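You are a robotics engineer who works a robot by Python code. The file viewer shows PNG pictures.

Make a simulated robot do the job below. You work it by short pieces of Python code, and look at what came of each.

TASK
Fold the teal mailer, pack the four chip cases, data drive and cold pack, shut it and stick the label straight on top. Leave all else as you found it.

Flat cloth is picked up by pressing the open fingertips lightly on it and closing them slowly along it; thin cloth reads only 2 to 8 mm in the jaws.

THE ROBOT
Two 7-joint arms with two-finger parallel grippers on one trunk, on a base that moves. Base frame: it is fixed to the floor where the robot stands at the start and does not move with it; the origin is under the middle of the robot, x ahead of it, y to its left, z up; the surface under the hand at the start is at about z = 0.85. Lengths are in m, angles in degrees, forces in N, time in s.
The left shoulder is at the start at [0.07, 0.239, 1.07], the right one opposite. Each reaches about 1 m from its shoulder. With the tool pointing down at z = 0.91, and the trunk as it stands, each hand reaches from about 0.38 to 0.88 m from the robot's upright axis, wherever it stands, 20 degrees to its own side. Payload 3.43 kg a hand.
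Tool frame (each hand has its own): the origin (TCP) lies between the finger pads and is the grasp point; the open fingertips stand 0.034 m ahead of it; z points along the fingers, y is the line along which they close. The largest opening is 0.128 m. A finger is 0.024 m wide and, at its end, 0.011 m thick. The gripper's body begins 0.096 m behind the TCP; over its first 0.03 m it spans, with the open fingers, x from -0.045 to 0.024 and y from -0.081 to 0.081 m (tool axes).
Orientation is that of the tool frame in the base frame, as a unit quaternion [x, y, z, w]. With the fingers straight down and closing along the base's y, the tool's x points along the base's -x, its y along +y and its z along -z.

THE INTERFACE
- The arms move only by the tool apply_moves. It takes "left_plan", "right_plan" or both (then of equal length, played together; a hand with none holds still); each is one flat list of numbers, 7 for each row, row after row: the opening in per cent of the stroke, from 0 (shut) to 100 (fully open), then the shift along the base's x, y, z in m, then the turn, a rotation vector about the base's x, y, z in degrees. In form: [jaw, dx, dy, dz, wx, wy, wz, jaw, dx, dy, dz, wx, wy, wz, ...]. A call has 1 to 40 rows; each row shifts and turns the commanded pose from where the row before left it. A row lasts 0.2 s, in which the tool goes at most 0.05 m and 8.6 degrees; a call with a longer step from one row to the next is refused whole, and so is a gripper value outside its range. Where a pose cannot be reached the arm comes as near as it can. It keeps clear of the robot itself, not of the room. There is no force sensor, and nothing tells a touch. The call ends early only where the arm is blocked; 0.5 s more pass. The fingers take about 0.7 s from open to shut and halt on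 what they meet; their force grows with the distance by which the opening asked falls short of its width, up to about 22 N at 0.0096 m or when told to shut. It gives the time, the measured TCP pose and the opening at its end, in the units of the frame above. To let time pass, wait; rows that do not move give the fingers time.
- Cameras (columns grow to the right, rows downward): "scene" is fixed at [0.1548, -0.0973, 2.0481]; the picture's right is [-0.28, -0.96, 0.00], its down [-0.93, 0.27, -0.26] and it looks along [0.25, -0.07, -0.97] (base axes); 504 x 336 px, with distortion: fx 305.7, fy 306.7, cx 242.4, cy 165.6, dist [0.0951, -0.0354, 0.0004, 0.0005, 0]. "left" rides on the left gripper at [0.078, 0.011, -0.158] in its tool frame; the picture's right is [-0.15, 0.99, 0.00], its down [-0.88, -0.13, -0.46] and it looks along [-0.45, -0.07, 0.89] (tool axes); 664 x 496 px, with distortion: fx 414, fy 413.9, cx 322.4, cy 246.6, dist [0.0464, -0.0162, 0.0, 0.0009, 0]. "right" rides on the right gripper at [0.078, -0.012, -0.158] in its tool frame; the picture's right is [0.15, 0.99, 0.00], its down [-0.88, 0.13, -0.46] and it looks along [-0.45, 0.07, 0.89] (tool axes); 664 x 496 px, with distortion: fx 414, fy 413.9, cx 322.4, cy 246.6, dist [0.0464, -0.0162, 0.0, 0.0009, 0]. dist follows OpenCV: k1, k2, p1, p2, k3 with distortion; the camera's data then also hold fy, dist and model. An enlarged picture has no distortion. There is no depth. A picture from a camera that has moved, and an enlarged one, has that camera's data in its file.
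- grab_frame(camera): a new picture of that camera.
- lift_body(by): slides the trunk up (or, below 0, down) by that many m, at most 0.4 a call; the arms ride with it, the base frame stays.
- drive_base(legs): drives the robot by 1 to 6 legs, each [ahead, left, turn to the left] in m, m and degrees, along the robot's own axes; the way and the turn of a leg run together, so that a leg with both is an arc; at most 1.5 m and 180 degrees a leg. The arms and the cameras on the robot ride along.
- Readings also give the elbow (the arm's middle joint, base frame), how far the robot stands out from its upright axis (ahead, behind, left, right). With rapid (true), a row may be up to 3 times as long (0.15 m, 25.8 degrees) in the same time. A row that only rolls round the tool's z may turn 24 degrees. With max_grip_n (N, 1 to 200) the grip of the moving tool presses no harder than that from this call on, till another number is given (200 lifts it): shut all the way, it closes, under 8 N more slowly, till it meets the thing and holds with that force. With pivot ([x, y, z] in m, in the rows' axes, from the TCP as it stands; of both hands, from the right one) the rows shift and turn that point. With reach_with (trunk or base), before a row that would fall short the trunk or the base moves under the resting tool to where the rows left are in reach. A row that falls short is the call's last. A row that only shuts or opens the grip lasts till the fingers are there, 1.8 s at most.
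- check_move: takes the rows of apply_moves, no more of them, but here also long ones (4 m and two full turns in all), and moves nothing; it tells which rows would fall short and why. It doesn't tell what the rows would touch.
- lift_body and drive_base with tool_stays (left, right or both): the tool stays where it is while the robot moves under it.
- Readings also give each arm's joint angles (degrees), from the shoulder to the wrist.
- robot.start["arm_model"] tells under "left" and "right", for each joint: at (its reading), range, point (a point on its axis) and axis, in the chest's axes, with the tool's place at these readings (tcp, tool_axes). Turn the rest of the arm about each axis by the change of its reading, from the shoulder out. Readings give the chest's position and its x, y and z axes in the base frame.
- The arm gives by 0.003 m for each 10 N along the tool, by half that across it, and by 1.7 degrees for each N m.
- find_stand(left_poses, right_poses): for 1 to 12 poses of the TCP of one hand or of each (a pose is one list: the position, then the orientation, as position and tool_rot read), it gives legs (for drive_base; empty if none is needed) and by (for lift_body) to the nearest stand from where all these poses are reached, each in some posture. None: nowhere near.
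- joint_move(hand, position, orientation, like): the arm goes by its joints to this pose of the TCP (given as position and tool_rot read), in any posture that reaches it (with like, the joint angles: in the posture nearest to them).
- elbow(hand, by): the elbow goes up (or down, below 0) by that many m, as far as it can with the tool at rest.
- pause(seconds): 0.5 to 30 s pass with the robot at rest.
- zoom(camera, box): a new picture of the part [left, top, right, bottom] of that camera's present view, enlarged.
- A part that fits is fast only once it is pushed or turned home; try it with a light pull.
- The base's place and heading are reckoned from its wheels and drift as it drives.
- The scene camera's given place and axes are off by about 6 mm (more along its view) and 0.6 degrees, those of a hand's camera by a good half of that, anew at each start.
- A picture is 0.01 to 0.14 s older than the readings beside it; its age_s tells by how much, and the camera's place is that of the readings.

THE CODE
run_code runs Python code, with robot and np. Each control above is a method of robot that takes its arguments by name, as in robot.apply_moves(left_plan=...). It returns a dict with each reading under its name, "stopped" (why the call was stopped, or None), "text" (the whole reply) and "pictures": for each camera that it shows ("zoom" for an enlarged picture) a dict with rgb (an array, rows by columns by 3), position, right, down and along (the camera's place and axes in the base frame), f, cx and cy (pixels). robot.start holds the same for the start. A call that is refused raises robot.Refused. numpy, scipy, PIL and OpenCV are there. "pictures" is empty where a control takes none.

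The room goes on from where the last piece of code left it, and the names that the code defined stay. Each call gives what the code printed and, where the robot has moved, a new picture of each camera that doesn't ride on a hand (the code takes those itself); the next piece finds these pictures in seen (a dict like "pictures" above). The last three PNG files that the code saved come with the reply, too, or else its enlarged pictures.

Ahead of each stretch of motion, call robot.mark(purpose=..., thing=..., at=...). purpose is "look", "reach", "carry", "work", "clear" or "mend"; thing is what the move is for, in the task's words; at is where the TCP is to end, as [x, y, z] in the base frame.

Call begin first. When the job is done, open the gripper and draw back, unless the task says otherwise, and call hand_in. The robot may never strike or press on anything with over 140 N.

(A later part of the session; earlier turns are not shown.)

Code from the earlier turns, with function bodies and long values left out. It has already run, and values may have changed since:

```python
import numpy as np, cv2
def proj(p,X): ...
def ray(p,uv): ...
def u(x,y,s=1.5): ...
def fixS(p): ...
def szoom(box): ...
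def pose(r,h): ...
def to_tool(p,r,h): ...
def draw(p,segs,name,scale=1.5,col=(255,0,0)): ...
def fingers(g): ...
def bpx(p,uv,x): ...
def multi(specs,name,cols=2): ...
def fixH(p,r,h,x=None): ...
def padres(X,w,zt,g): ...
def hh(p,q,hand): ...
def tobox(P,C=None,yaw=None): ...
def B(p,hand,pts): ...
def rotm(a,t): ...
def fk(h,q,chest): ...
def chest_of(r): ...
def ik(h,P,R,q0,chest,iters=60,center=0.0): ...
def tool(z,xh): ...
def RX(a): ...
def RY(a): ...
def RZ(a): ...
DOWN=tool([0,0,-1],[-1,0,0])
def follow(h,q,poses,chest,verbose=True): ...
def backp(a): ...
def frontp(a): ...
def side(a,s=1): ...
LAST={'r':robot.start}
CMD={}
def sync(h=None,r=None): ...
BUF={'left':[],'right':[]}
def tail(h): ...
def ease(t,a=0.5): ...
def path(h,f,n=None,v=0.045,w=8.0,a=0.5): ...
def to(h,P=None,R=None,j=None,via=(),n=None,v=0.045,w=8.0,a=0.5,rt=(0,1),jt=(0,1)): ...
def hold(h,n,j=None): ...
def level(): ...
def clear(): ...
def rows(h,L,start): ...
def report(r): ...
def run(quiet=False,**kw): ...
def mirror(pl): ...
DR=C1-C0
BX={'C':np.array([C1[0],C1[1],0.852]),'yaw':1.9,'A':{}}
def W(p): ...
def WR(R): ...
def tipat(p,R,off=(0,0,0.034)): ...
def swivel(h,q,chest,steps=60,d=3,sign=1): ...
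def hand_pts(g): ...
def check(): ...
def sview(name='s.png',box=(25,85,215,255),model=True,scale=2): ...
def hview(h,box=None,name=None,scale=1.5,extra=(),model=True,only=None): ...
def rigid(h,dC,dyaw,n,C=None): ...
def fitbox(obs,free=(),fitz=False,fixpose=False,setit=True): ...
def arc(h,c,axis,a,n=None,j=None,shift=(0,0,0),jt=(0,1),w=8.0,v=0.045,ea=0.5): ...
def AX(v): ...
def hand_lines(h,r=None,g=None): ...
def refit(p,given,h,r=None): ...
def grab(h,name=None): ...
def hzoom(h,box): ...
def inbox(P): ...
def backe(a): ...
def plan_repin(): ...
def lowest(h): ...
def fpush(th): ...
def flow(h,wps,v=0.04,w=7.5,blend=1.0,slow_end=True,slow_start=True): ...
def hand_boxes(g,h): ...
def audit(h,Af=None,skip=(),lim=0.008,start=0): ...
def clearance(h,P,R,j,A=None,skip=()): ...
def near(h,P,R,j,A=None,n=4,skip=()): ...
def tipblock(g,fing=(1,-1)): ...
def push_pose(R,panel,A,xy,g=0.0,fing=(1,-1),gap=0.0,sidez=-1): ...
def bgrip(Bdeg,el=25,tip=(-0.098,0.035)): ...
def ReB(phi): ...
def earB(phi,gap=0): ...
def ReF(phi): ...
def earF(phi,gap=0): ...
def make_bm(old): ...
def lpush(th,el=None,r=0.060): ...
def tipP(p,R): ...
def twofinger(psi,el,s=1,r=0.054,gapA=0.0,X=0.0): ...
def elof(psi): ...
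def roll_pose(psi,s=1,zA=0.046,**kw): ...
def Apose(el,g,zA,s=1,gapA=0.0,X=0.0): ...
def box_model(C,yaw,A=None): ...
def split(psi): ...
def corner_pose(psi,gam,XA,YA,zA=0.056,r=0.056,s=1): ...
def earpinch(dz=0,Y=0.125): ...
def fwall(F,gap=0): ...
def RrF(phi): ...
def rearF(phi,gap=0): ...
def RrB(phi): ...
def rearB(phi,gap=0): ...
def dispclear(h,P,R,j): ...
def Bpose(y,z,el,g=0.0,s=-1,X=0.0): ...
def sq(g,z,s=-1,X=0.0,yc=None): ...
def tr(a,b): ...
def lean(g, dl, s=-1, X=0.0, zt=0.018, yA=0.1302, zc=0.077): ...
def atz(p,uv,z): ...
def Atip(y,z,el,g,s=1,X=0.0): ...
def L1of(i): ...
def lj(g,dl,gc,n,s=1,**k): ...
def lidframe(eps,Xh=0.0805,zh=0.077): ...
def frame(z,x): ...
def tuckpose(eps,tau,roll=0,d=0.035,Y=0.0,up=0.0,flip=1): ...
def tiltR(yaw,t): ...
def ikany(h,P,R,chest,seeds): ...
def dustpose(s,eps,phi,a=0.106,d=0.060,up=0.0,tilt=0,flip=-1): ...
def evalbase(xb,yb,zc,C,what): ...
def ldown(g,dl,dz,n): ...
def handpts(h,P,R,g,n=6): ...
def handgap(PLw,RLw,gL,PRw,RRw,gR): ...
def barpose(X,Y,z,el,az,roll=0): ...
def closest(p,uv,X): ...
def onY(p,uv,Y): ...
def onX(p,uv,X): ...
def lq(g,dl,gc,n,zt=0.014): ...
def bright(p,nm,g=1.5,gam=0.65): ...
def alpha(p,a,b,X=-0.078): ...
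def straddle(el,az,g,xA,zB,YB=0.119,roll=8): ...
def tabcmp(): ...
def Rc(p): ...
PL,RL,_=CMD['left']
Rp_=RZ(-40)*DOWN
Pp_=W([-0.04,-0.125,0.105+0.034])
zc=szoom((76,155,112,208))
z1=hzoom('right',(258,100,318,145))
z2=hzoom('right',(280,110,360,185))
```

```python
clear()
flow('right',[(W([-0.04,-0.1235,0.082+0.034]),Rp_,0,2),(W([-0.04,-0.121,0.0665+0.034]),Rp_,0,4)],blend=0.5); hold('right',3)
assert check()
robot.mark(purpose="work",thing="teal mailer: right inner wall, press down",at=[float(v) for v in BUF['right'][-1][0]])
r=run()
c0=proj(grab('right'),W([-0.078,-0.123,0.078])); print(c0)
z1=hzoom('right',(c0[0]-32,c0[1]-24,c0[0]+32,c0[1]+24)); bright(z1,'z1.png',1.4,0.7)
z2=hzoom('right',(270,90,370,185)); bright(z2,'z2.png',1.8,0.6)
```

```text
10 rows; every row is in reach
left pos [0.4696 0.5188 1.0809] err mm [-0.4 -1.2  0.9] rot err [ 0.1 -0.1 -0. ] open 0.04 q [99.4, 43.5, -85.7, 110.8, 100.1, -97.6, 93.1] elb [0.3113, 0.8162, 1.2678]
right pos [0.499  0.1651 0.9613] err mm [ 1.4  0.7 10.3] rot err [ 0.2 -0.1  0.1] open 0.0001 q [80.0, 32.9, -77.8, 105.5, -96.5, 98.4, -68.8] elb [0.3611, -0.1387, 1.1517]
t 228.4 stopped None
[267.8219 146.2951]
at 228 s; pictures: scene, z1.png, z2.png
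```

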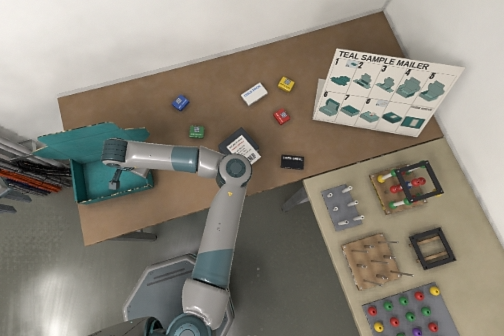

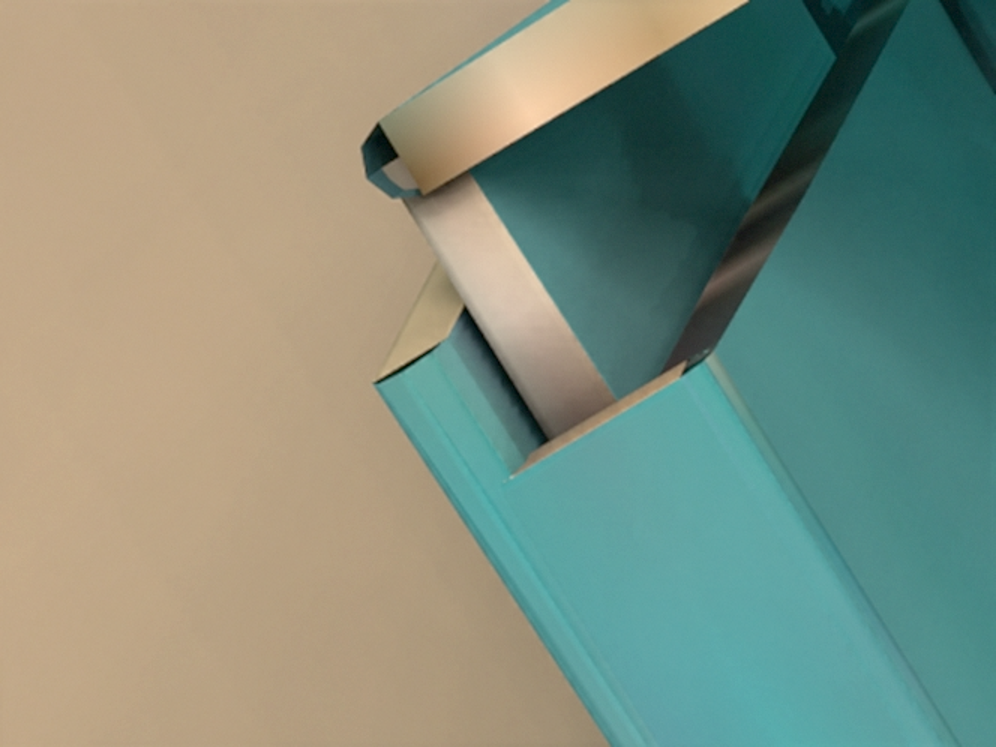

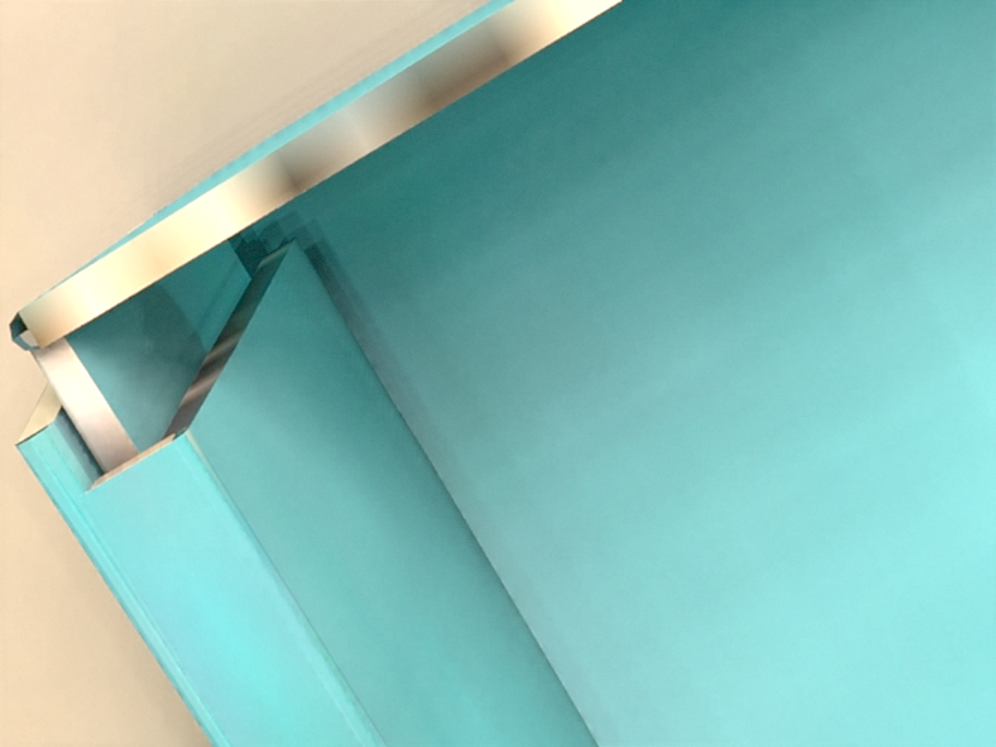

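```python
import inspect
P0,R0_,_=CMD['right']
Pe=np.array([0.535,0.175,1.03]); Re=tiltR(-16,15)
robot.mark(purpose="clear",thing="teal mailer",at=Pe.tolist())
flow('right',[(P0+[0,0,0.045],None,0,2),(Pe,Re,62)])
for b in BUF['right']: print(np.round(b[0],3),round(b[2]),near('right',*b,n=2))
assert check()
r=run()
p=hview('right',None,'r.png',model=False)
q=sview('s.png',(60,115,180,225),model=False)
```

```text
[0.498 0.164 0.962] 0 [(-2.6, ('R2', 'finger+1')), (-2.6, ('R2', 'finger-1'))]
[0.498 0.164 0.983] 0 [(19.0, ('R2', 'finger+1')), (19.0, ('R2', 'finger-1'))]
[0.502 0.166 1.   ] 7 [(32.3, ('tuck', 'body')), (33.5, ('lid', 'body'))]
[0.511 0.168 1.008] 22 [(33.5, ('tuck', 'body')), (39.4, ('lid', 'body'))]
[0.521 0.171 1.017] 38 [(36.0, ('tuck', 'body')), (47.8, ('lid', 'body'))]
[0.53  0.174 1.026] 54 [(39.6, ('tuck', 'body')), (54.8, ('lid', 'finger+1'))]
[0.535 0.175 1.03 ] 62 [(41.7, ('tuck', 'body')), (49.8, ('lid', 'finger+1'))]
7 rows; every row is in reach
left pos [0.4712 0.5182 1.0815] err mm [ 1.2 -1.8  1.5] rot err [ 0.1  0.  -0. ] open 0.04 q [99.5, 43.6, -85.6, 111.0, 100.2, -97.7, 93.2] elb [0.3122, 0.8144, 1.2686]
right pos [0.5354 0.1777 1.0301] err mm [0.4 2.7 0.1] rot err [0.3 0.1 0. ] open 0.0796 q [88.0, 30.4, -79.2, 108.5, -103.7, 100.3, -88.6] elb [0.3727, -0.1264, 1.2035]
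t 230.3 stopped None
at 230 s; pictures: scene, r.png, s.png
```

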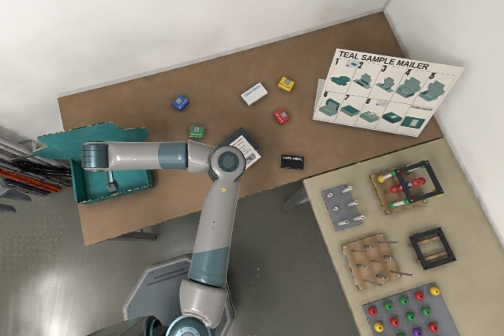

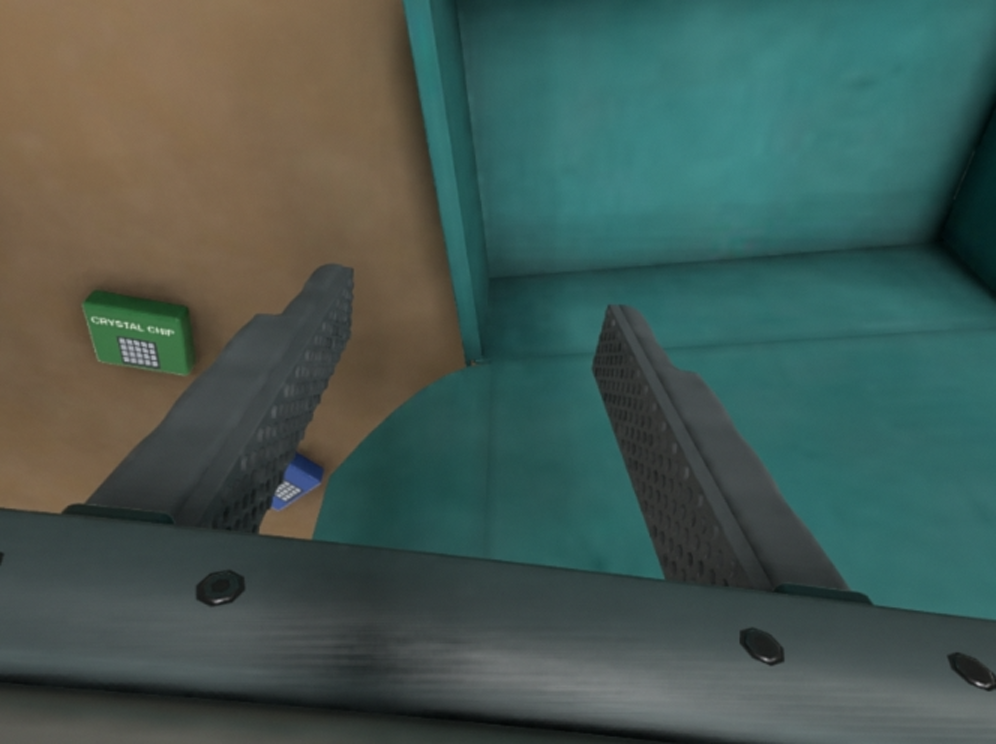

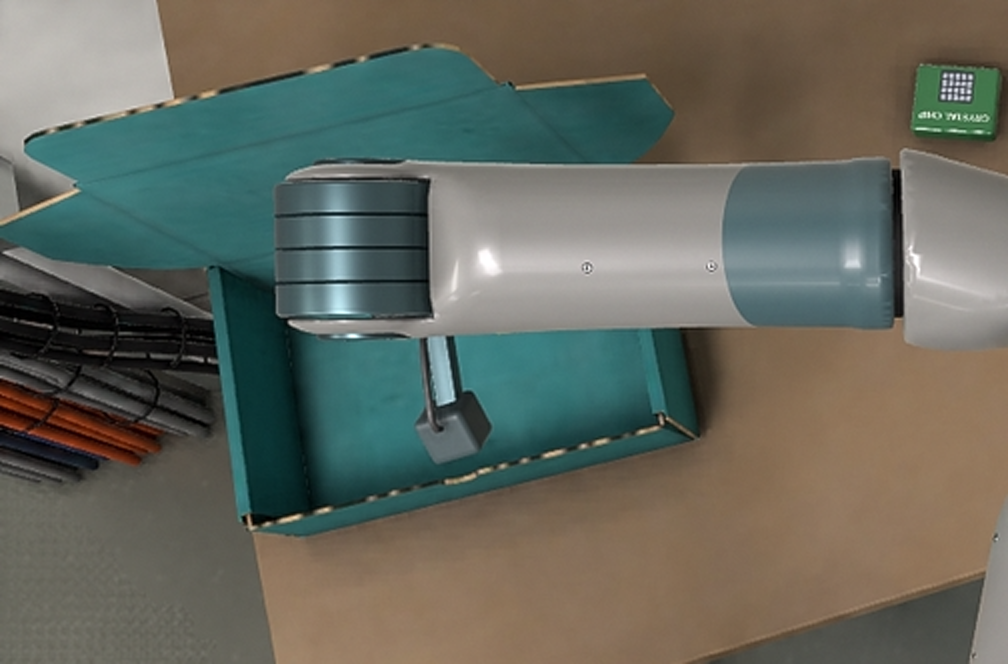

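```python
robot.mark(purpose="reach",thing="green chip case",at=[0.56,-0.06,1.03])
r=robot.drive_base(legs=[[0.025,-0.235,0]],tool_stays='left'); LAST['r']=r
print(r['text'])
sync()
p=hview('right',None,'r.png',model=False)
q=sview('s.png',(60,115,180,225),model=True)
```

```text
time: 235.6
left_position: [0.4693, 0.5281, 1.0793]
left_tool_rot: [-0.216, 0.976, 0.001, 0.0]
left_opening: 0.04
left_joint angles: [99.1, 69.2, -85.0, 106.9, 97.0, -101.8, 63.5]
left_elbow: [0.1878, 0.7067, 1.2442]
right_position: [0.5592, -0.0473, 1.0299]
right_tool_rot: [0.139, 0.982, -0.017, 0.128]
right_opening: 0.0796
right_joint angles: [87.8, 30.4, -79.4, 108.3, -104.0, 100.0, -88.6]
right_elbow: [0.3946, -0.351, 1.2047]
trunk travel left (down, up): [-0.693, 0.247]
robot x, y, heading: [-0.0618, 0.0749, -0.1]
stands out: [0.653, 0.299, 0.705, 0.499]
chest position: [-0.058, 0.0802, 1.2119]
chest axes: [[1.0, 0.0001, -0.0041], [-0.0001, 1.0, -0.0015], [0.0041, 0.0015, 1.0]]
at 236 s; pictures: scene, r.png, s.png
```

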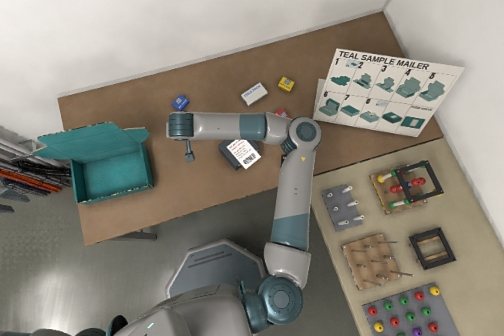

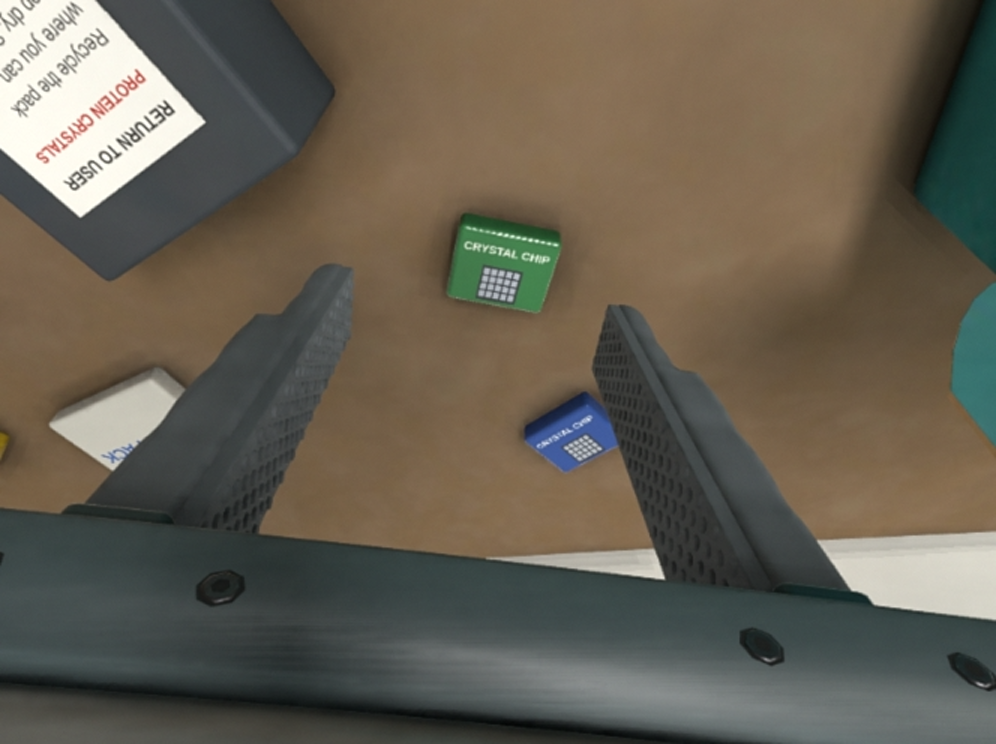

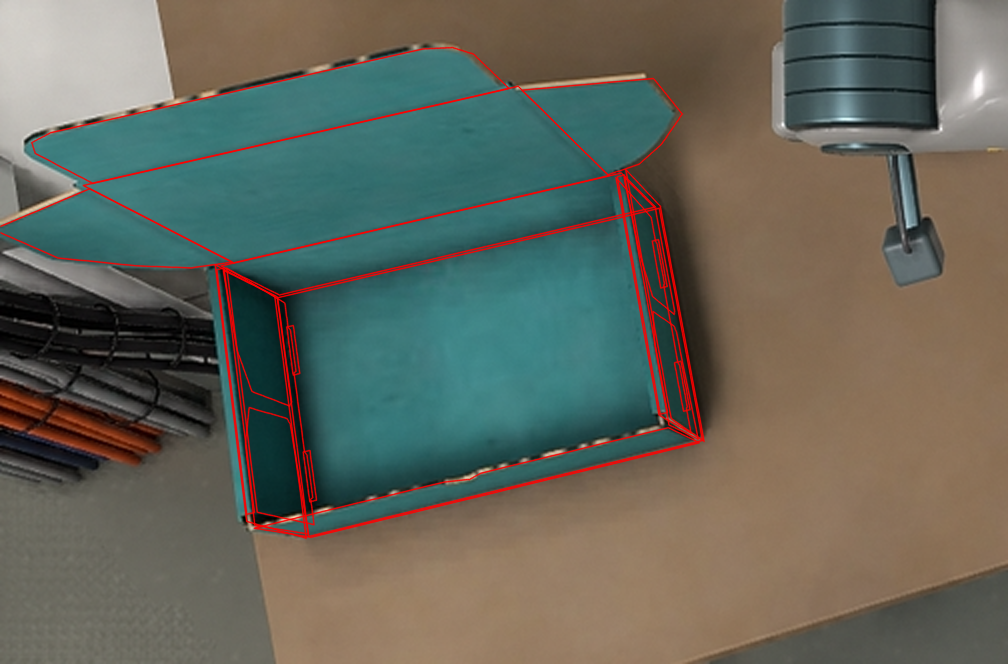

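```python
pg=hzoom('right',(270,110,400,240)); draw(pg,[],'g.png',1.5)
print(pg['rgb'].shape)
pb=hzoom('right',(320,230,450,360)); draw(pb,[],'b.png',1.5)
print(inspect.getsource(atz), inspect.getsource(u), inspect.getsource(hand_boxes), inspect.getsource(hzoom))
```

```text
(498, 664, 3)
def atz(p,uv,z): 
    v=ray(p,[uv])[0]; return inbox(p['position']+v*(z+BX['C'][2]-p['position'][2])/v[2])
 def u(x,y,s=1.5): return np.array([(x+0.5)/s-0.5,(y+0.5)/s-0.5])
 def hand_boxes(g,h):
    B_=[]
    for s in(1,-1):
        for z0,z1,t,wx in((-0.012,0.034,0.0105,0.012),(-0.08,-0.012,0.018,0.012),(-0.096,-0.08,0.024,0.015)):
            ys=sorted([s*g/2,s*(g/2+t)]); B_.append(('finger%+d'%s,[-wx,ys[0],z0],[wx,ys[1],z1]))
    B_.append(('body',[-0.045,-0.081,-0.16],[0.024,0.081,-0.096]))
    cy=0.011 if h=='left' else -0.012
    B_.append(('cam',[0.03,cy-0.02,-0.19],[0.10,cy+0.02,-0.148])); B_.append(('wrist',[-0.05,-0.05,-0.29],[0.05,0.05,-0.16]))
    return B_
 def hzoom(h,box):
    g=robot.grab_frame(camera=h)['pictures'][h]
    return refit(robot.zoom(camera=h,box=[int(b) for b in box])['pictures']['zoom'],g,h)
at 236 s; pictures: g.png, b.png
```

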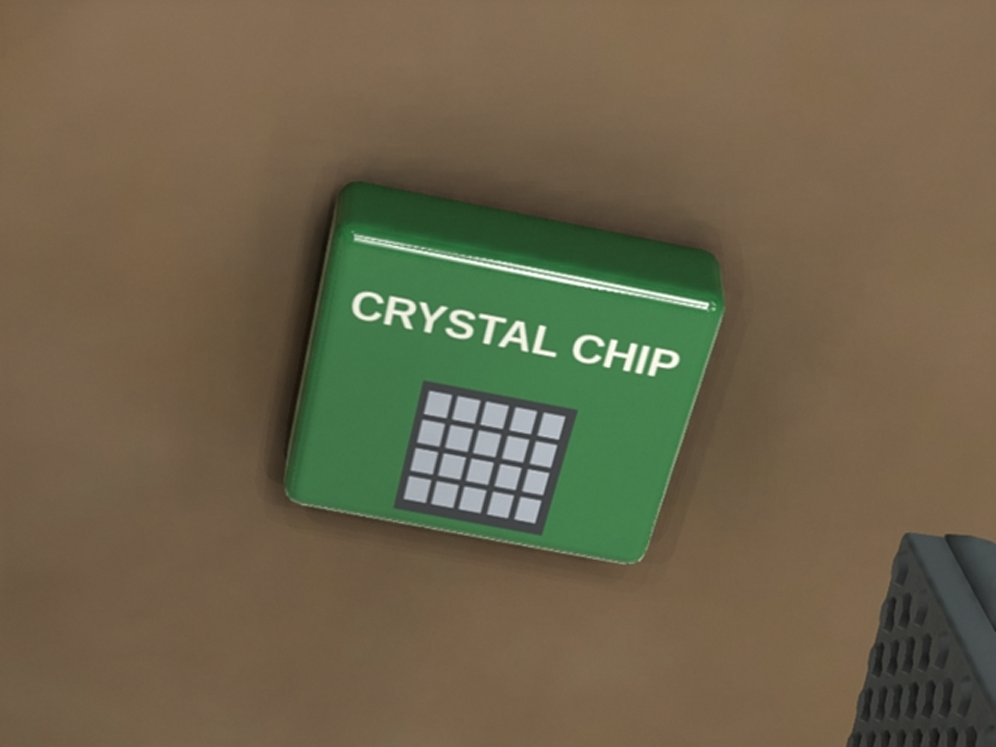

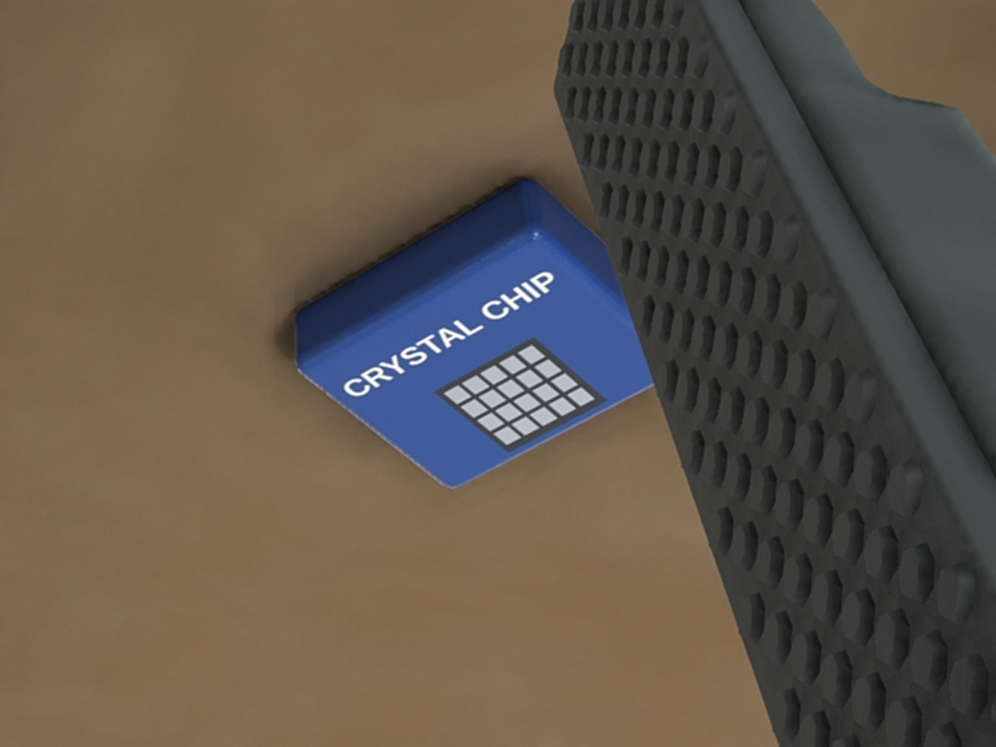

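```python
def onz(p,xy,z,s=1.5):
    v=ray(p,[u(xy[0],xy[1],s)])[0]; return p['position']+v*(z-p['position'][2])/v[2]
def rect(p,pts,z,s=1.5):
    Q=np.array([onz(p,x,z,s) for x in pts]); c=Q.mean(0)
    e1=((Q[1]-Q[0])+(Q[2]-Q[3]))/2; e2=((Q[3]-Q[0])+(Q[2]-Q[1]))/2
    return dict(c=np.round(c,4),l1=round(np.linalg.norm(e1),4),l2=round(np.linalg.norm(e2),4),a1=round(np.degrees(np.arctan2(e1[1],e1[0])),1),a2=round(np.degrees(np.arctan2(e2[1],e2[0])),1))
print([np.round(onz(pg,x,0.8505),4) for x in [(343,176),(722,248)]])
for z in(0.866,0.868,0.870,0.872):
    print(z,[np.round(onz(pg,x,z),4) for x in [(336,222),(728,297)]],rect(pg,[(336,222),(728,297),(642,566),(281,498)],z))
    print('  blue',[np.round(onz(pb,x,z),4) for x in [(293,370),(537,228),(452,492)]])
print('blue bottom',[np.round(onz(pb,x,0.8505),4) for x in [(292,312),(528,174)]])
```

```text
[array([ 0.6032, -0.0693,  0.8505]), array([ 0.6207, -0.0174,  0.8505])]
0.866 [array([ 0.6019, -0.0691,  0.866 ]), array([ 0.6196, -0.0174,  0.866 ])] {'c': array([ 0.6328, -0.0509,  0.866 ]), 'l1': np.float64(0.0549), 'l2': np.float64(0.0466), 'a1': np.float64(70.8), 'a2': np.float64(-19.2)}
  blue [array([ 0.7732, -0.0524,  0.866 ]), array([ 0.7414, -0.0076,  0.866 ]), array([ 0.8108, -0.0256,  0.866 ])]
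0.868 [array([ 0.6009, -0.0688,  0.868 ]), array([ 0.6184, -0.0174,  0.868 ])] {'c': array([ 0.6315, -0.0508,  0.868 ]), 'l1': np.float64(0.0545), 'l2': np.float64(0.0462), 'a1': np.float64(70.8), 'a2': np.float64(-19.2)}
  blue [array([ 0.771 , -0.0522,  0.868 ]), array([ 0.7394, -0.0077,  0.868 ]), array([ 0.8083, -0.0256,  0.868 ])]
0.87 [array([ 0.5998, -0.0685,  0.87  ]), array([ 0.6173, -0.0175,  0.87  ])] {'c': array([ 0.6302, -0.0506,  0.87  ]), 'l1': np.float64(0.0541), 'l2': np.float64(0.0459), 'a1': np.float64(70.8), 'a2': np.float64(-19.2)}
  blue [array([ 0.7688, -0.052 ,  0.87  ]), array([ 0.7374, -0.0079,  0.87  ]), array([ 0.8058, -0.0256,  0.87  ])]
0.872 [array([ 0.5988, -0.0682,  0.872 ]), array([ 0.6161, -0.0176,  0.872 ])] {'c': array([ 0.629 , -0.0504,  0.872 ]), 'l1': np.float64(0.0537), 'l2': np.float64(0.0456), 'a1': np.float64(70.8), 'a2': np.float64(-19.2)}
  blue [array([ 0.7665, -0.0518,  0.872 ]), array([ 0.7353, -0.008 ,  0.872 ]), array([ 0.8033, -0.0256,  0.872 ])]
blue bottom [array([ 0.7744, -0.0525,  0.8505]), array([ 0.7434, -0.0078,  0.8505])]
at 236 s; pictures: none, as the robot has not moved
```

```python
TZ=0.8505
def graspP(c,yaw,t=15,z=0.0058):
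    R=tiltR(yaw,t); return tipat(np.array([c[0],c[1],TZ+z])+RZ(yaw).apply([0.001,0,0]),R),R
def pathinfo(h='right',step=1):
    for b in BUF[h][::step]:
        tip=b[0]+b[1].apply([0,0,0.034]); print(np.round(tip,3),round(b[2]),near(h,*b,n=1),'disp %.0f'%(1000*dispclear(h,*b)))
Pg,Rg=graspP((0.634,-0.051),-19.2)
robot.mark(purpose="reach",thing="green chip case",at=Pg.tolist())
flow('right',[(Pg+[-0.008,0.003,0.05],Rg,60),(Pg,Rg,60,2)])
pathinfo()
assert check()
r=run()
p=hview('right',None,'r.png',model=False)
```

```text
[ 0.578 -0.049  0.981] 62 [(88.1, ('dR', 'body'))] disp 65
[ 0.599 -0.049  0.95 ] 61 [(65.5, ('dR', 'body'))] disp 47
[ 0.619 -0.049  0.918] 60 [(55.5, ('dR', 'body'))] disp 53
[ 0.629 -0.049  0.892] 60 [(38.7, ('table', 'finger+1'))] disp 50
[ 0.633 -0.051  0.868] 60 [(15.2, ('table', 'finger+1'))] disp 49
[ 0.635 -0.051  0.856] 60 [(3.4, ('table', 'finger+1'))] disp 49
6 rows; every row is in reach
left pos [0.4691 0.5277 1.0795] err mm [-0.2 -0.4  0.2] rot err [0. 0. 0.] open 0.04 q [99.1, 69.2, -84.9, 107.0, 97.0, -101.8, 63.5] elb [0.1878, 0.7067, 1.2442]
right pos [ 0.6259 -0.0485  0.8893] err mm [-0.7 -0.1  0.2] rot err [-0.   0.1 -0.1] open 0.0769 q [77.9, 26.7, -85.8, 92.8, -116.0, 87.9, -94.6] elb [0.3992, -0.3245, 1.1324]
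t 238.0 stopped None
at 238 s; pictures: scene, r.png
```

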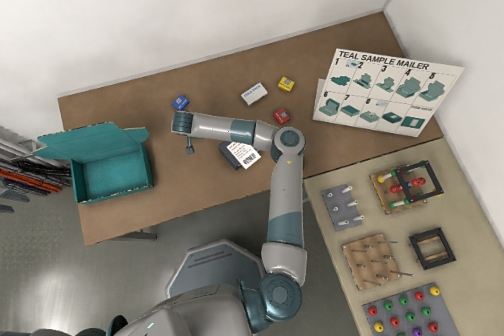

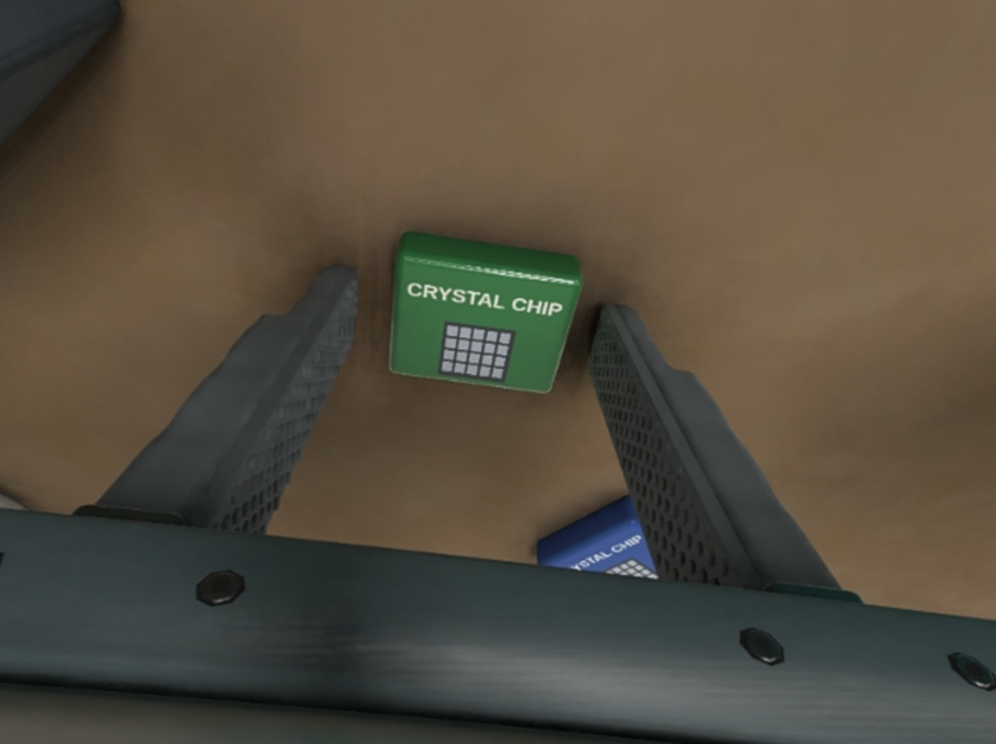

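```python
print(rect(p,[(397,254),(583,279),(551,393),(388,373)],0.8645))
hold('right',1,37); r=run()
assert 0.049<r['right_opening']<0.058
YB=BX['yaw']
def placeP(X,Y,z,yaw=0,t=15):
    R=WR(tiltR(yaw,t)); return tipat(W([X+0.001,Y,z]),R),R
Pa,Ra=placeP(0.030,0.037,0.10)
robot.mark(purpose="carry",thing="green chip case",at=placeP(0.044,0.037,0.009)[0].tolist())
flow('right',[(Pg+[-0.005,0,0.04],None,None,1.5),(np.array([0.555,0.02,1.005]),Ra),(np.array([0.55,0.20,1.005]),Ra),(Pa,Ra)],blend=1.5)
pathinfo()
assert check()
r=run()
p=hview('right',None,'r.png',model=True)
```

```text
{'c': array([ 0.6317, -0.0499,  0.8645]), 'l1': np.float64(0.0543), 'l2': np.float64(0.046), 'a1': np.float64(71.3), 'a2': np.float64(-19.3)}
left pos [0.4701 0.5293 1.0803] err mm [0.8 1.2 1. ] rot err [0. 0. 0.] open 0.04 q [99.1, 69.2, -84.9, 107.0, 97.0, -101.8, 63.5] elb [0.1878, 0.7067, 1.2442]
right pos [ 0.6257 -0.0486  0.8895] err mm [-0.9 -0.2  0.4] rot err [ 0.2  0.  -0. ] open 0.0553 q [77.8, 26.9, -85.6, 93.0, -115.9, 87.7, -94.6] elb [0.3951, -0.3229, 1.13]
t 239.0 stopped None
[ 0.634 -0.051  0.865] 37 [(12.6, ('table', 'finger+1'))] disp 62
[ 0.629 -0.049  0.889] 37 [(35.6, ('table', 'finger+1'))] disp 63
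[ 0.615 -0.035  0.913] 37 [(46.6, ('dR', 'body'))] disp 73
[ 0.594 -0.013  0.937] 37 [(33.4, ('dR', 'body'))] disp 88
[0.574 0.011 0.96 ] 37 [(45.9, ('dR', 'body'))] disp 111
[0.564 0.042 0.972] 37 [(49.1, ('dR', 'finger+1'))] disp 144
[0.562 0.081 0.972] 37 [(41.6, ('dR', 'finger+1'))] disp 181
[0.561 0.119 0.972] 37 [(38.7, ('R2', 'finger+1'))] disp 218
[0.56  0.158 0.972] 37 [(44.0, ('R2', 'finger-1'))] disp 257
[0.56  0.197 0.971] 37 [(37.5, ('R2', 'finger-1'))] disp 294
[0.563 0.235 0.966] 37 [(44.5, ('tuck', 'body'))] disp 330
[0.567 0.273 0.959] 37 [(41.2, ('tuck', 'body'))] disp 360
[0.571 0.307 0.953] 37 [(38.3, ('lid', 'body'))] disp 388
[0.572 0.321 0.95 ] 37 [(37.1, ('tuck', 'body'))] disp 399
14 rows; every row is in reach
left pos [0.4702 0.5289 1.0805] err mm [0.9 0.8 1.2] rot err [0. 0. 0.] open 0.04 q [99.5, 69.0, -84.8, 107.0, 97.2, -102.3, 63.8] elb [0.1883, 0.7045, 1.2433]
right pos [0.5619 0.3187 0.985 ] err mm [-1.7 -2.1  1.7] rot err [0.2 0.2 0. ] open 0.0553 q [87.7, -16.3, -85.5, 64.4, -109.2, 91.2, -98.8] elb [0.4094, -0.0104, 1.1957]
t 242.4 stopped None
at 242 s; pictures: scene, r.png
```

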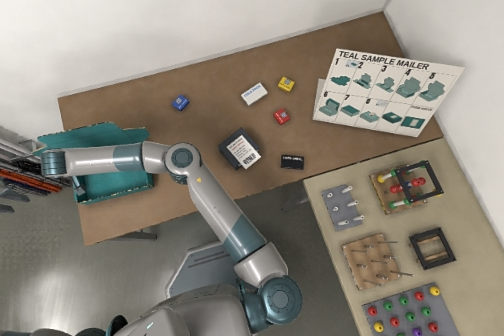

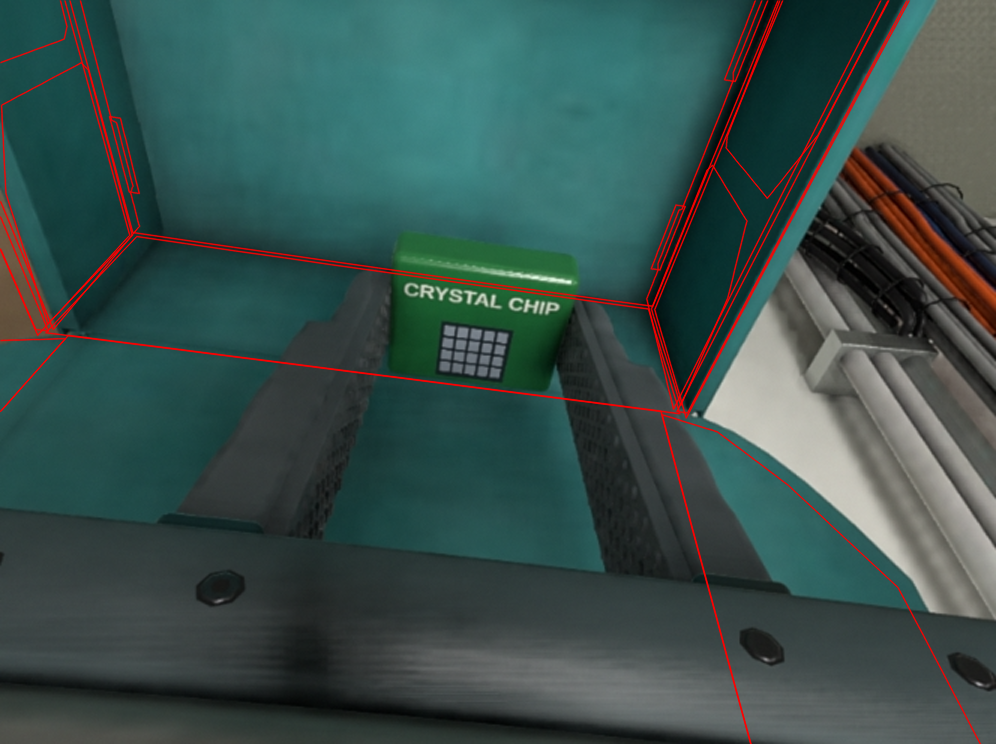

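```python
sh=np.array([-0.0015,0.0062,0]); BX['C']=BX['C']+sh; DR=DR+sh
Pp,Rp2=placeP(0.044,0.037,0.0085)
flow('right',[(placeP(0.042,0.037,0.035)[0],Rp2),(Pp,Rp2,None,2)])
pathinfo()
assert check()
r=run()
p=hview('right',None,'r.png',model=True)
```

```text
[0.575 0.322 0.933] 37 [(33.0, ('lid', 'body'))] disp 394
[0.581 0.325 0.897] 37 [(27.9, ('lid', 'body'))] disp 386
[0.584 0.326 0.877] 37 [(22.4, ('base', 'finger+1'))] disp 383
[0.584 0.326 0.865] 37 [(10.3, ('base', 'finger-1'))] disp 380
[0.585 0.326 0.859] 37 [(4.3, ('base', 'finger-1'))] disp 379
5 rows; every row is in reach
left pos [0.4701 0.5295 1.0803] err mm [0.8 1.4 1. ] rot err [0. 0. 0.] open 0.04 q [99.4, 69.0, -84.8, 107.0, 97.2, -102.2, 63.8] elb [0.189, 0.7044, 1.2411]
right pos [0.5778 0.3276 0.8932] err mm [1.7 0.9 1.4] rot err [0.1 0.2 0.1] open 0.0553 q [81.0, -18.5, -91.0, 57.2, -113.0, 83.6, -101.4] elb [0.3989, 0.0051, 1.1488]
t 243.9 stopped None
at 244 s; pictures: scene, r.png
```

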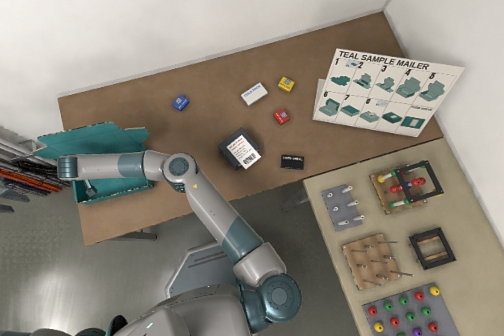

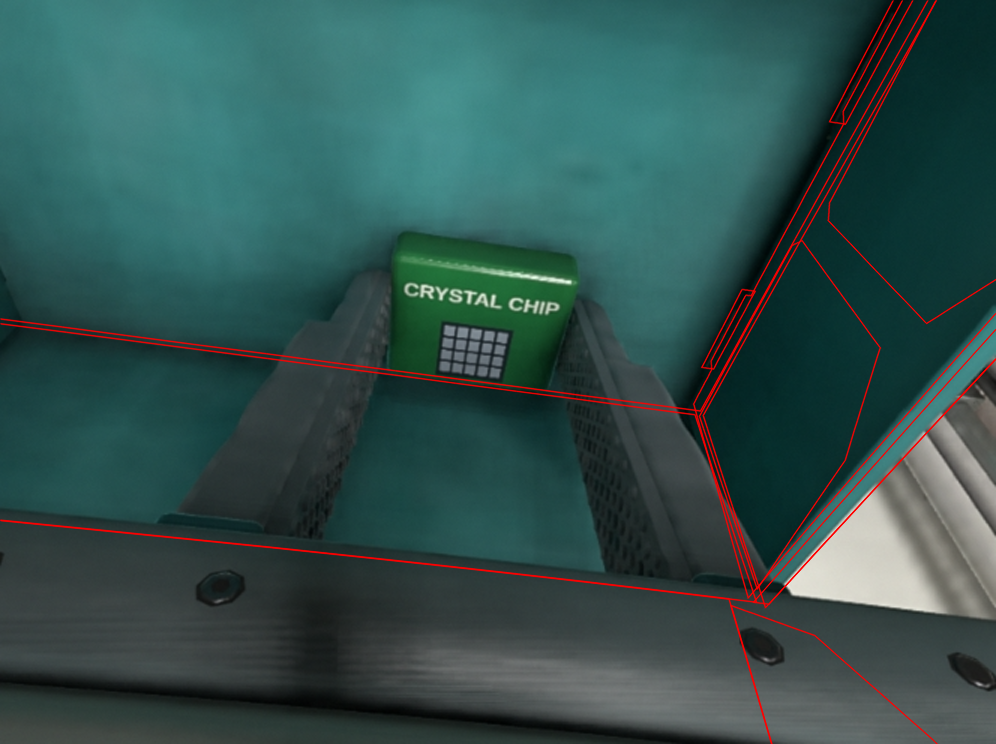

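```python
robot.mark(purpose="clear",thing="green chip case",at=placeP(0.025,0.03,0.11)[0].tolist())
hold('right',1,50); r=run()
assert r['right_opening']>0.061
Pg,Rg=graspP((0.7755,-0.016),35.3)
robot.mark(purpose="reach",thing="blue chip case",at=Pg.tolist())
flow('right',[(placeP(0.04,0.037,0.04)[0],None,None,1.2),(placeP(0.02,0.0,0.115)[0],None,55),(np.array([0.555,0.05,1.0]),tiltR(5,15),60),(np.array([0.63,-0.03,0.985]),tiltR(20,15),60),(Pg+[-0.015,-0.004,0.05],Rg,60),(Pg,Rg,60,2)],blend=1.5,v=0.044)
pathinfo()
assert check()
r=run()
p=hview('right',None,'r.png',model=False)
```

```text
left pos [0.4702 0.5295 1.0801] err mm [0.9 1.4 0.8] rot err [0. 0. 0.] open 0.04 q [99.4, 69.0, -84.8, 107.0, 97.2, -102.2, 63.8] elb [0.189, 0.7044, 1.2411]
right pos [0.5767 0.3255 0.8929] err mm [ 0.6 -1.2  1.1] rot err [0.1 0.2 0.1] open 0.0642 q [81.0, -18.4, -91.1, 57.4, -113.0, 83.6, -101.4] elb [0.3989, 0.0051, 1.1488]
t 244.5 stopped None
[0.584 0.326 0.868] 50 [(13.4, ('base', 'finger-1'))] disp 381
[0.579 0.322 0.894] 51 [(29.6, ('lid', 'body'))] disp 383
[0.57  0.308 0.929] 53 [(37.7, ('lid', 'body'))] disp 380
[0.562 0.284 0.958] 55 [(44.4, ('tuck', 'body'))] disp 368
[0.561 0.246 0.966] 56 [(43.7, ('tuck', 'body'))] disp 330
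[0.561 0.203 0.966] 57 [(32.6, ('R2', 'finger-1'))] disp 287
[0.562 0.16  0.966] 58 [(39.6, ('dR', 'finger-1'))] disp 244
[0.563 0.118 0.967] 59 [(33.1, ('R2', 'finger+1'))] disp 201
[0.564 0.075 0.967] 59 [(42.4, ('dR', 'finger+1'))] disp 159
[0.578 0.038 0.964] 60 [(41.5, ('dR', 'finger+1'))] disp 124
[0.606 0.007 0.959] 60 [(43.1, ('dR', 'body'))] disp 106
[ 0.636 -0.018  0.952] 60 [(51.2, ('dR', 'body'))] disp 110
[ 0.673 -0.025  0.939] 60 [(61.4, ('dR', 'body'))] disp 140
[ 0.713 -0.022  0.924] 60 [(71.4, ('table', 'finger+1'))] disp 159
[ 0.749 -0.02   0.908] 60 [(55.3, ('table', 'finger+1'))] disp 158
[ 0.767 -0.018  0.887] 60 [(34.0, ('table', 'finger+1'))] disp 151
[ 0.774 -0.016  0.865] 60 [(12.1, ('table', 'finger+1'))] disp 140
[ 0.776 -0.015  0.856] 60 [(3.4, ('table', 'finger+1'))] disp 137
18 rows; right hand would fall short: row 16, 17, 18 (row 16: joint 7 at its end (1 is at the shoulder); short by 0.014 m and 1.0 degrees; another posture of the arm reaches the last pose; with reach_with the robot looks for a place from which the rows are in reach)
Traceback (most recent call last):
  File "code175", line 8, in <module>
    assert check()
           ~~~~~^^
AssertionError
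at 245 s; pictures: scene
```

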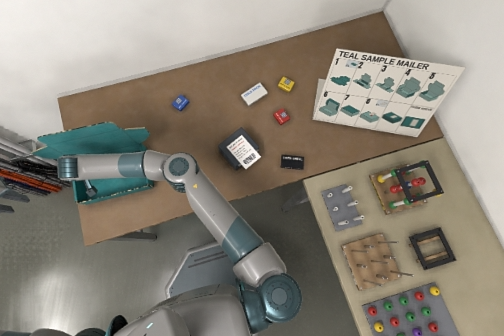

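```python
clear()
for yaw,t in((-54.7,15),(-54.7,10),(35.3,25),(35.3,20)):
    Pg,Rg=graspP((0.7755,-0.016),yaw,t)
    flow('right',[(placeP(0.04,0.037,0.04)[0],None,None,1.2),(placeP(0.02,0.0,0.115)[0],None,55),(np.array([0.555,0.05,1.0]),tiltR(yaw*0.2,15),56),(np.array([0.63,-0.03,0.985]),tiltR(yaw*0.5,15),56),(Pg+[-0.015,-0.004,0.05],Rg,56),(Pg,Rg,56,2)],blend=1.5,v=0.044)
    print(yaw,t); check()
    if (yaw,t)==(-54.7,15): pathinfo()
    clear()
```

```text
-54.7 15
19 rows; every row is in reach
[0.584 0.326 0.868] 50 [(13.2, ('base', 'finger-1'))] disp 381
[0.579 0.323 0.893] 51 [(29.5, ('lid', 'body'))] disp 383
[0.571 0.309 0.927] 52 [(37.4, ('lid', 'body'))] disp 380
[0.563 0.286 0.957] 54 [(44.0, ('tuck', 'body'))] disp 370
[0.561 0.249 0.966] 55 [(43.1, ('tuck', 'body'))] disp 334
[0.561 0.207 0.966] 55 [(32.5, ('R2', 'finger-1'))] disp 292
[0.562 0.164 0.966] 56 [(35.0, ('tuck', 'body'))] disp 250
[0.563 0.122 0.967] 56 [(31.0, ('tuck', 'body'))] disp 209
[0.563 0.08  0.967] 56 [(32.3, ('dR', 'finger+1'))] disp 167
[0.574 0.041 0.965] 56 [(29.7, ('dR', 'finger+1'))] disp 131
[0.599 0.009 0.96 ] 56 [(32.3, ('dR', 'body'))] disp 105
[ 0.628 -0.02   0.954] 56 [(29.8, ('dR', 'body'))] disp 89
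[ 0.659 -0.031  0.944] 56 [(52.3, ('dR', 'body'))] disp 98
[ 0.691 -0.028  0.932] 56 [(50.8, ('dR', 'cam'))] disp 123
[ 0.724 -0.025  0.92 ] 56 [(26.8, ('dR', 'cam'))] disp 148
[ 0.752 -0.022  0.907] 56 [(37.3, ('dR', 'cam'))] disp 172
[ 0.767 -0.019  0.886] 56 [(33.4, ('table', 'finger-1'))] disp 179
[ 0.774 -0.017  0.865] 56 [(11.9, ('table', 'finger-1'))] disp 176
[ 0.776 -0.017  0.856] 56 [(3.4, ('table', 'finger+1'))] disp 175
-54.7 10
19 rows; every row is in reach
35.3 25
18 rows; every row is in reach
35.3 20
18 rows; right hand would fall short: row 17, 18 (row 17: joint 7 at its end (1 is at the shoulder); short by 0.015 m and 0.0 degrees; another posture of the arm reaches the last pose; with reach_with the robot looks for a place from which the rows are in reach)
at 245 s; pictures: scene
```

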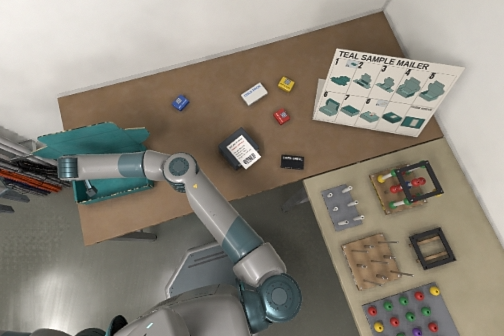

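```python
yaw=-54.7
Pg,Rg=graspP((0.7755,-0.016),yaw,15)
robot.mark(purpose="reach",thing="blue chip case",at=Pg.tolist())
flow('right',[(placeP(0.04,0.037,0.04)[0],None,None,1.2),(placeP(0.02,0.0,0.115)[0],None,55),(np.array([0.552,0.05,1.0]),tiltR(yaw*0.15,15),56),(np.array([0.63,-0.04,0.99]),tiltR(yaw*0.45,15),56),(Pg+[-0.012,-0.004,0.05],Rg,56),(Pg,Rg,56,2)],blend=1.5,v=0.044)
print(min(near('right',*b,n=1,skip=('table','base'))[0] for b in BUF['right']))
assert check()
r=run()
p=hview('right',None,'r.png',model=False)
```

```text
(25.6, ('dL', 'body'))
19 rows; every row is in reach
left pos [0.4701 0.5293 1.0803] err mm [0.8 1.2 1. ] rot err [0. 0. 0.] open 0.04 q [99.0, 69.2, -85.0, 107.2, 96.9, -101.7, 63.7] elb [0.1864, 0.7081, 1.2466]
right pos [ 0.7709 -0.0099  0.8868] err mm [-0.1 -0.3 -2.3] rot err [ 0.  -0.2 -0.1] open 0.0711 q [81.3, -1.6, -85.3, 31.0, -113.9, 84.2, -91.2] elb [0.432, -0.1188, 1.1546]
t 249.6 stopped None
at 250 s; pictures: scene, r.png
```

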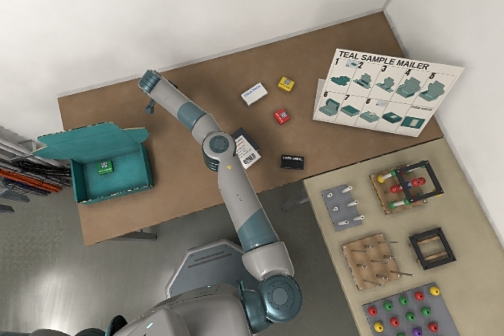

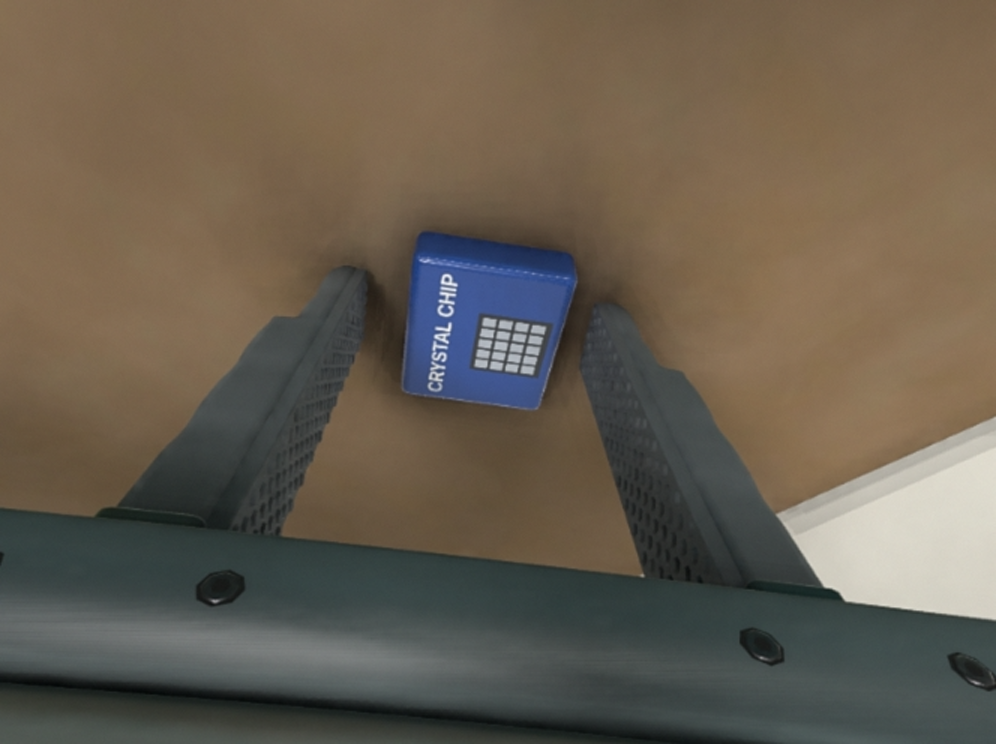

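```python
def offs(c,yaw):
    P,R=pose(LAST['r'],'right'); tip=P+R.apply([0,0,0.034]); o=RZ(-yaw).apply(np.array([c[0],c[1],TZ])-tip); return o
rr=rect(p,[(416,254),(578,276),(541,410),(400,393)],0.8645); o=offs(rr['c'],yaw); print(rr,np.round(o,4))
BUF['right'].append((Pg+[0,0,0.0012],Rg,31)); r=run()
assert 0.042<r['right_opening']<0.050
zt=pose(r,'right')[0][2]+0.034*np.cos(np.radians(15))-TZ; print('tip above table',zt)
X,Y=0.042-o[0]-0.001,-0.034
Pp,Rp2=placeP(X,Y,0.003+zt-0.0003)
robot.mark(purpose="carry",thing="blue chip case",at=Pp.tolist())
flow('right',[(Pg+[-0.008,-0.004,0.045],None,None,1.5),(np.array([0.63,-0.04,0.995]),tiltR(yaw*0.45,15)),(np.array([0.55,0.05,1.005]),tiltR(yaw*0.12,15)),(placeP(0.02,Y-0.035,0.115)[0],Rp2),(placeP(X-0.004,Y,0.06)[0],Rp2),(placeP(X,Y,0.025)[0],Rp2),(Pp,Rp2,None,1.5)],blend=1.5,v=0.044)
pathinfo()
assert check()
r=run()
p=hview('right',None,'r.png',model=False)
```

```text
{'c': array([ 0.7772, -0.0152,  0.8645]), 'l1': np.float64(0.047), 'l2': np.float64(0.0547), 'a1': np.float64(35.7), 'a2': np.float64(-55.2)} [-0.0009  0.002  -0.0035]
left pos [0.4702 0.5295 1.0802] err mm [0.9 1.4 0.9] rot err [0. 0. 0.] open 0.04 q [99.0, 69.3, -85.0, 107.2, 96.9, -101.7, 63.7] elb [0.1864, 0.7081, 1.2466]
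right pos [ 0.7718 -0.0105  0.8891] err mm [ 0.8 -0.9 -1.2] rot err [ 0. -0. -0.] open 0.0473 q [81.4, -1.8, -85.2, 30.5, -113.8, 84.5, -91.5] elb [0.4283, -0.1142, 1.1547]
t 250.6 stopped None
tip above table 0.07144147809382828
[ 0.774 -0.018  0.868] 31 [(14.6, ('table', 'finger+1'))] disp 177
[ 0.767 -0.02   0.892] 31 [(38.8, ('table', 'finger+1'))] disp 180
[ 0.746 -0.025  0.912] 31 [(38.3, ('dR', 'cam'))] disp 172
[ 0.715 -0.03   0.926] 31 [(35.3, ('dR', 'cam'))] disp 154
[ 0.683 -0.036  0.941] 31 [(72.0, ('dR', 'wrist'))] disp 129
[ 0.652 -0.039  0.955] 31 [(53.4, ('dR', 'body'))] disp 105
[ 0.622 -0.024  0.964] 31 [(42.6, ('dR', 'body'))] disp 100
[0.594 0.007 0.968] 31 [(43.2, ('dR', 'body'))] disp 119
[0.569 0.041 0.971] 31 [(46.2, ('dR', 'body'))] disp 148
[0.559 0.08  0.971] 31 [(40.5, ('tuck', 'body'))] disp 184
[0.559 0.123 0.969] 31 [(36.6, ('R2', 'finger+1'))] disp 226
[0.558 0.166 0.968] 31 [(37.4, ('R2', 'finger-1'))] disp 267
[0.559 0.207 0.963] 31 [(31.0, ('R2', 'finger-1'))] disp 305
[0.567 0.236 0.941] 31 [(38.6, ('R3', 'finger-1'))] disp 319
[0.577 0.252 0.904] 31 [(30.4, ('lid', 'body'))] disp 319
[0.581 0.256 0.891] 31 [(26.6, ('lid', 'body'))] disp 318
[0.581 0.256 0.913] 31 [(25.9, ('lid', 'body'))] disp 324
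[0.581 0.256 0.925] 31 [(25.7, ('lid', 'body'))] disp 328
18 rows; every row is in reach
left pos [0.4701 0.5295 1.0802] err mm [0.8 1.4 0.9] rot err [0. 0. 0.] open 0.04 q [99.4, 69.0, -84.9, 107.0, 97.1, -102.1, 63.8] elb [0.1912, 0.7052, 1.2452]
right pos [0.5722 0.2535 0.9562] err mm [-0.1 -2.2 -1.3] rot err [ 0.2  0.2 -0.1] open 0.0473 q [85.0, -6.8, -86.7, 75.6, -110.6, 90.4, -96.8] elb [0.4307, -0.0776, 1.1743]
t 255.4 stopped None
at 255 s; pictures: scene, r.png
```

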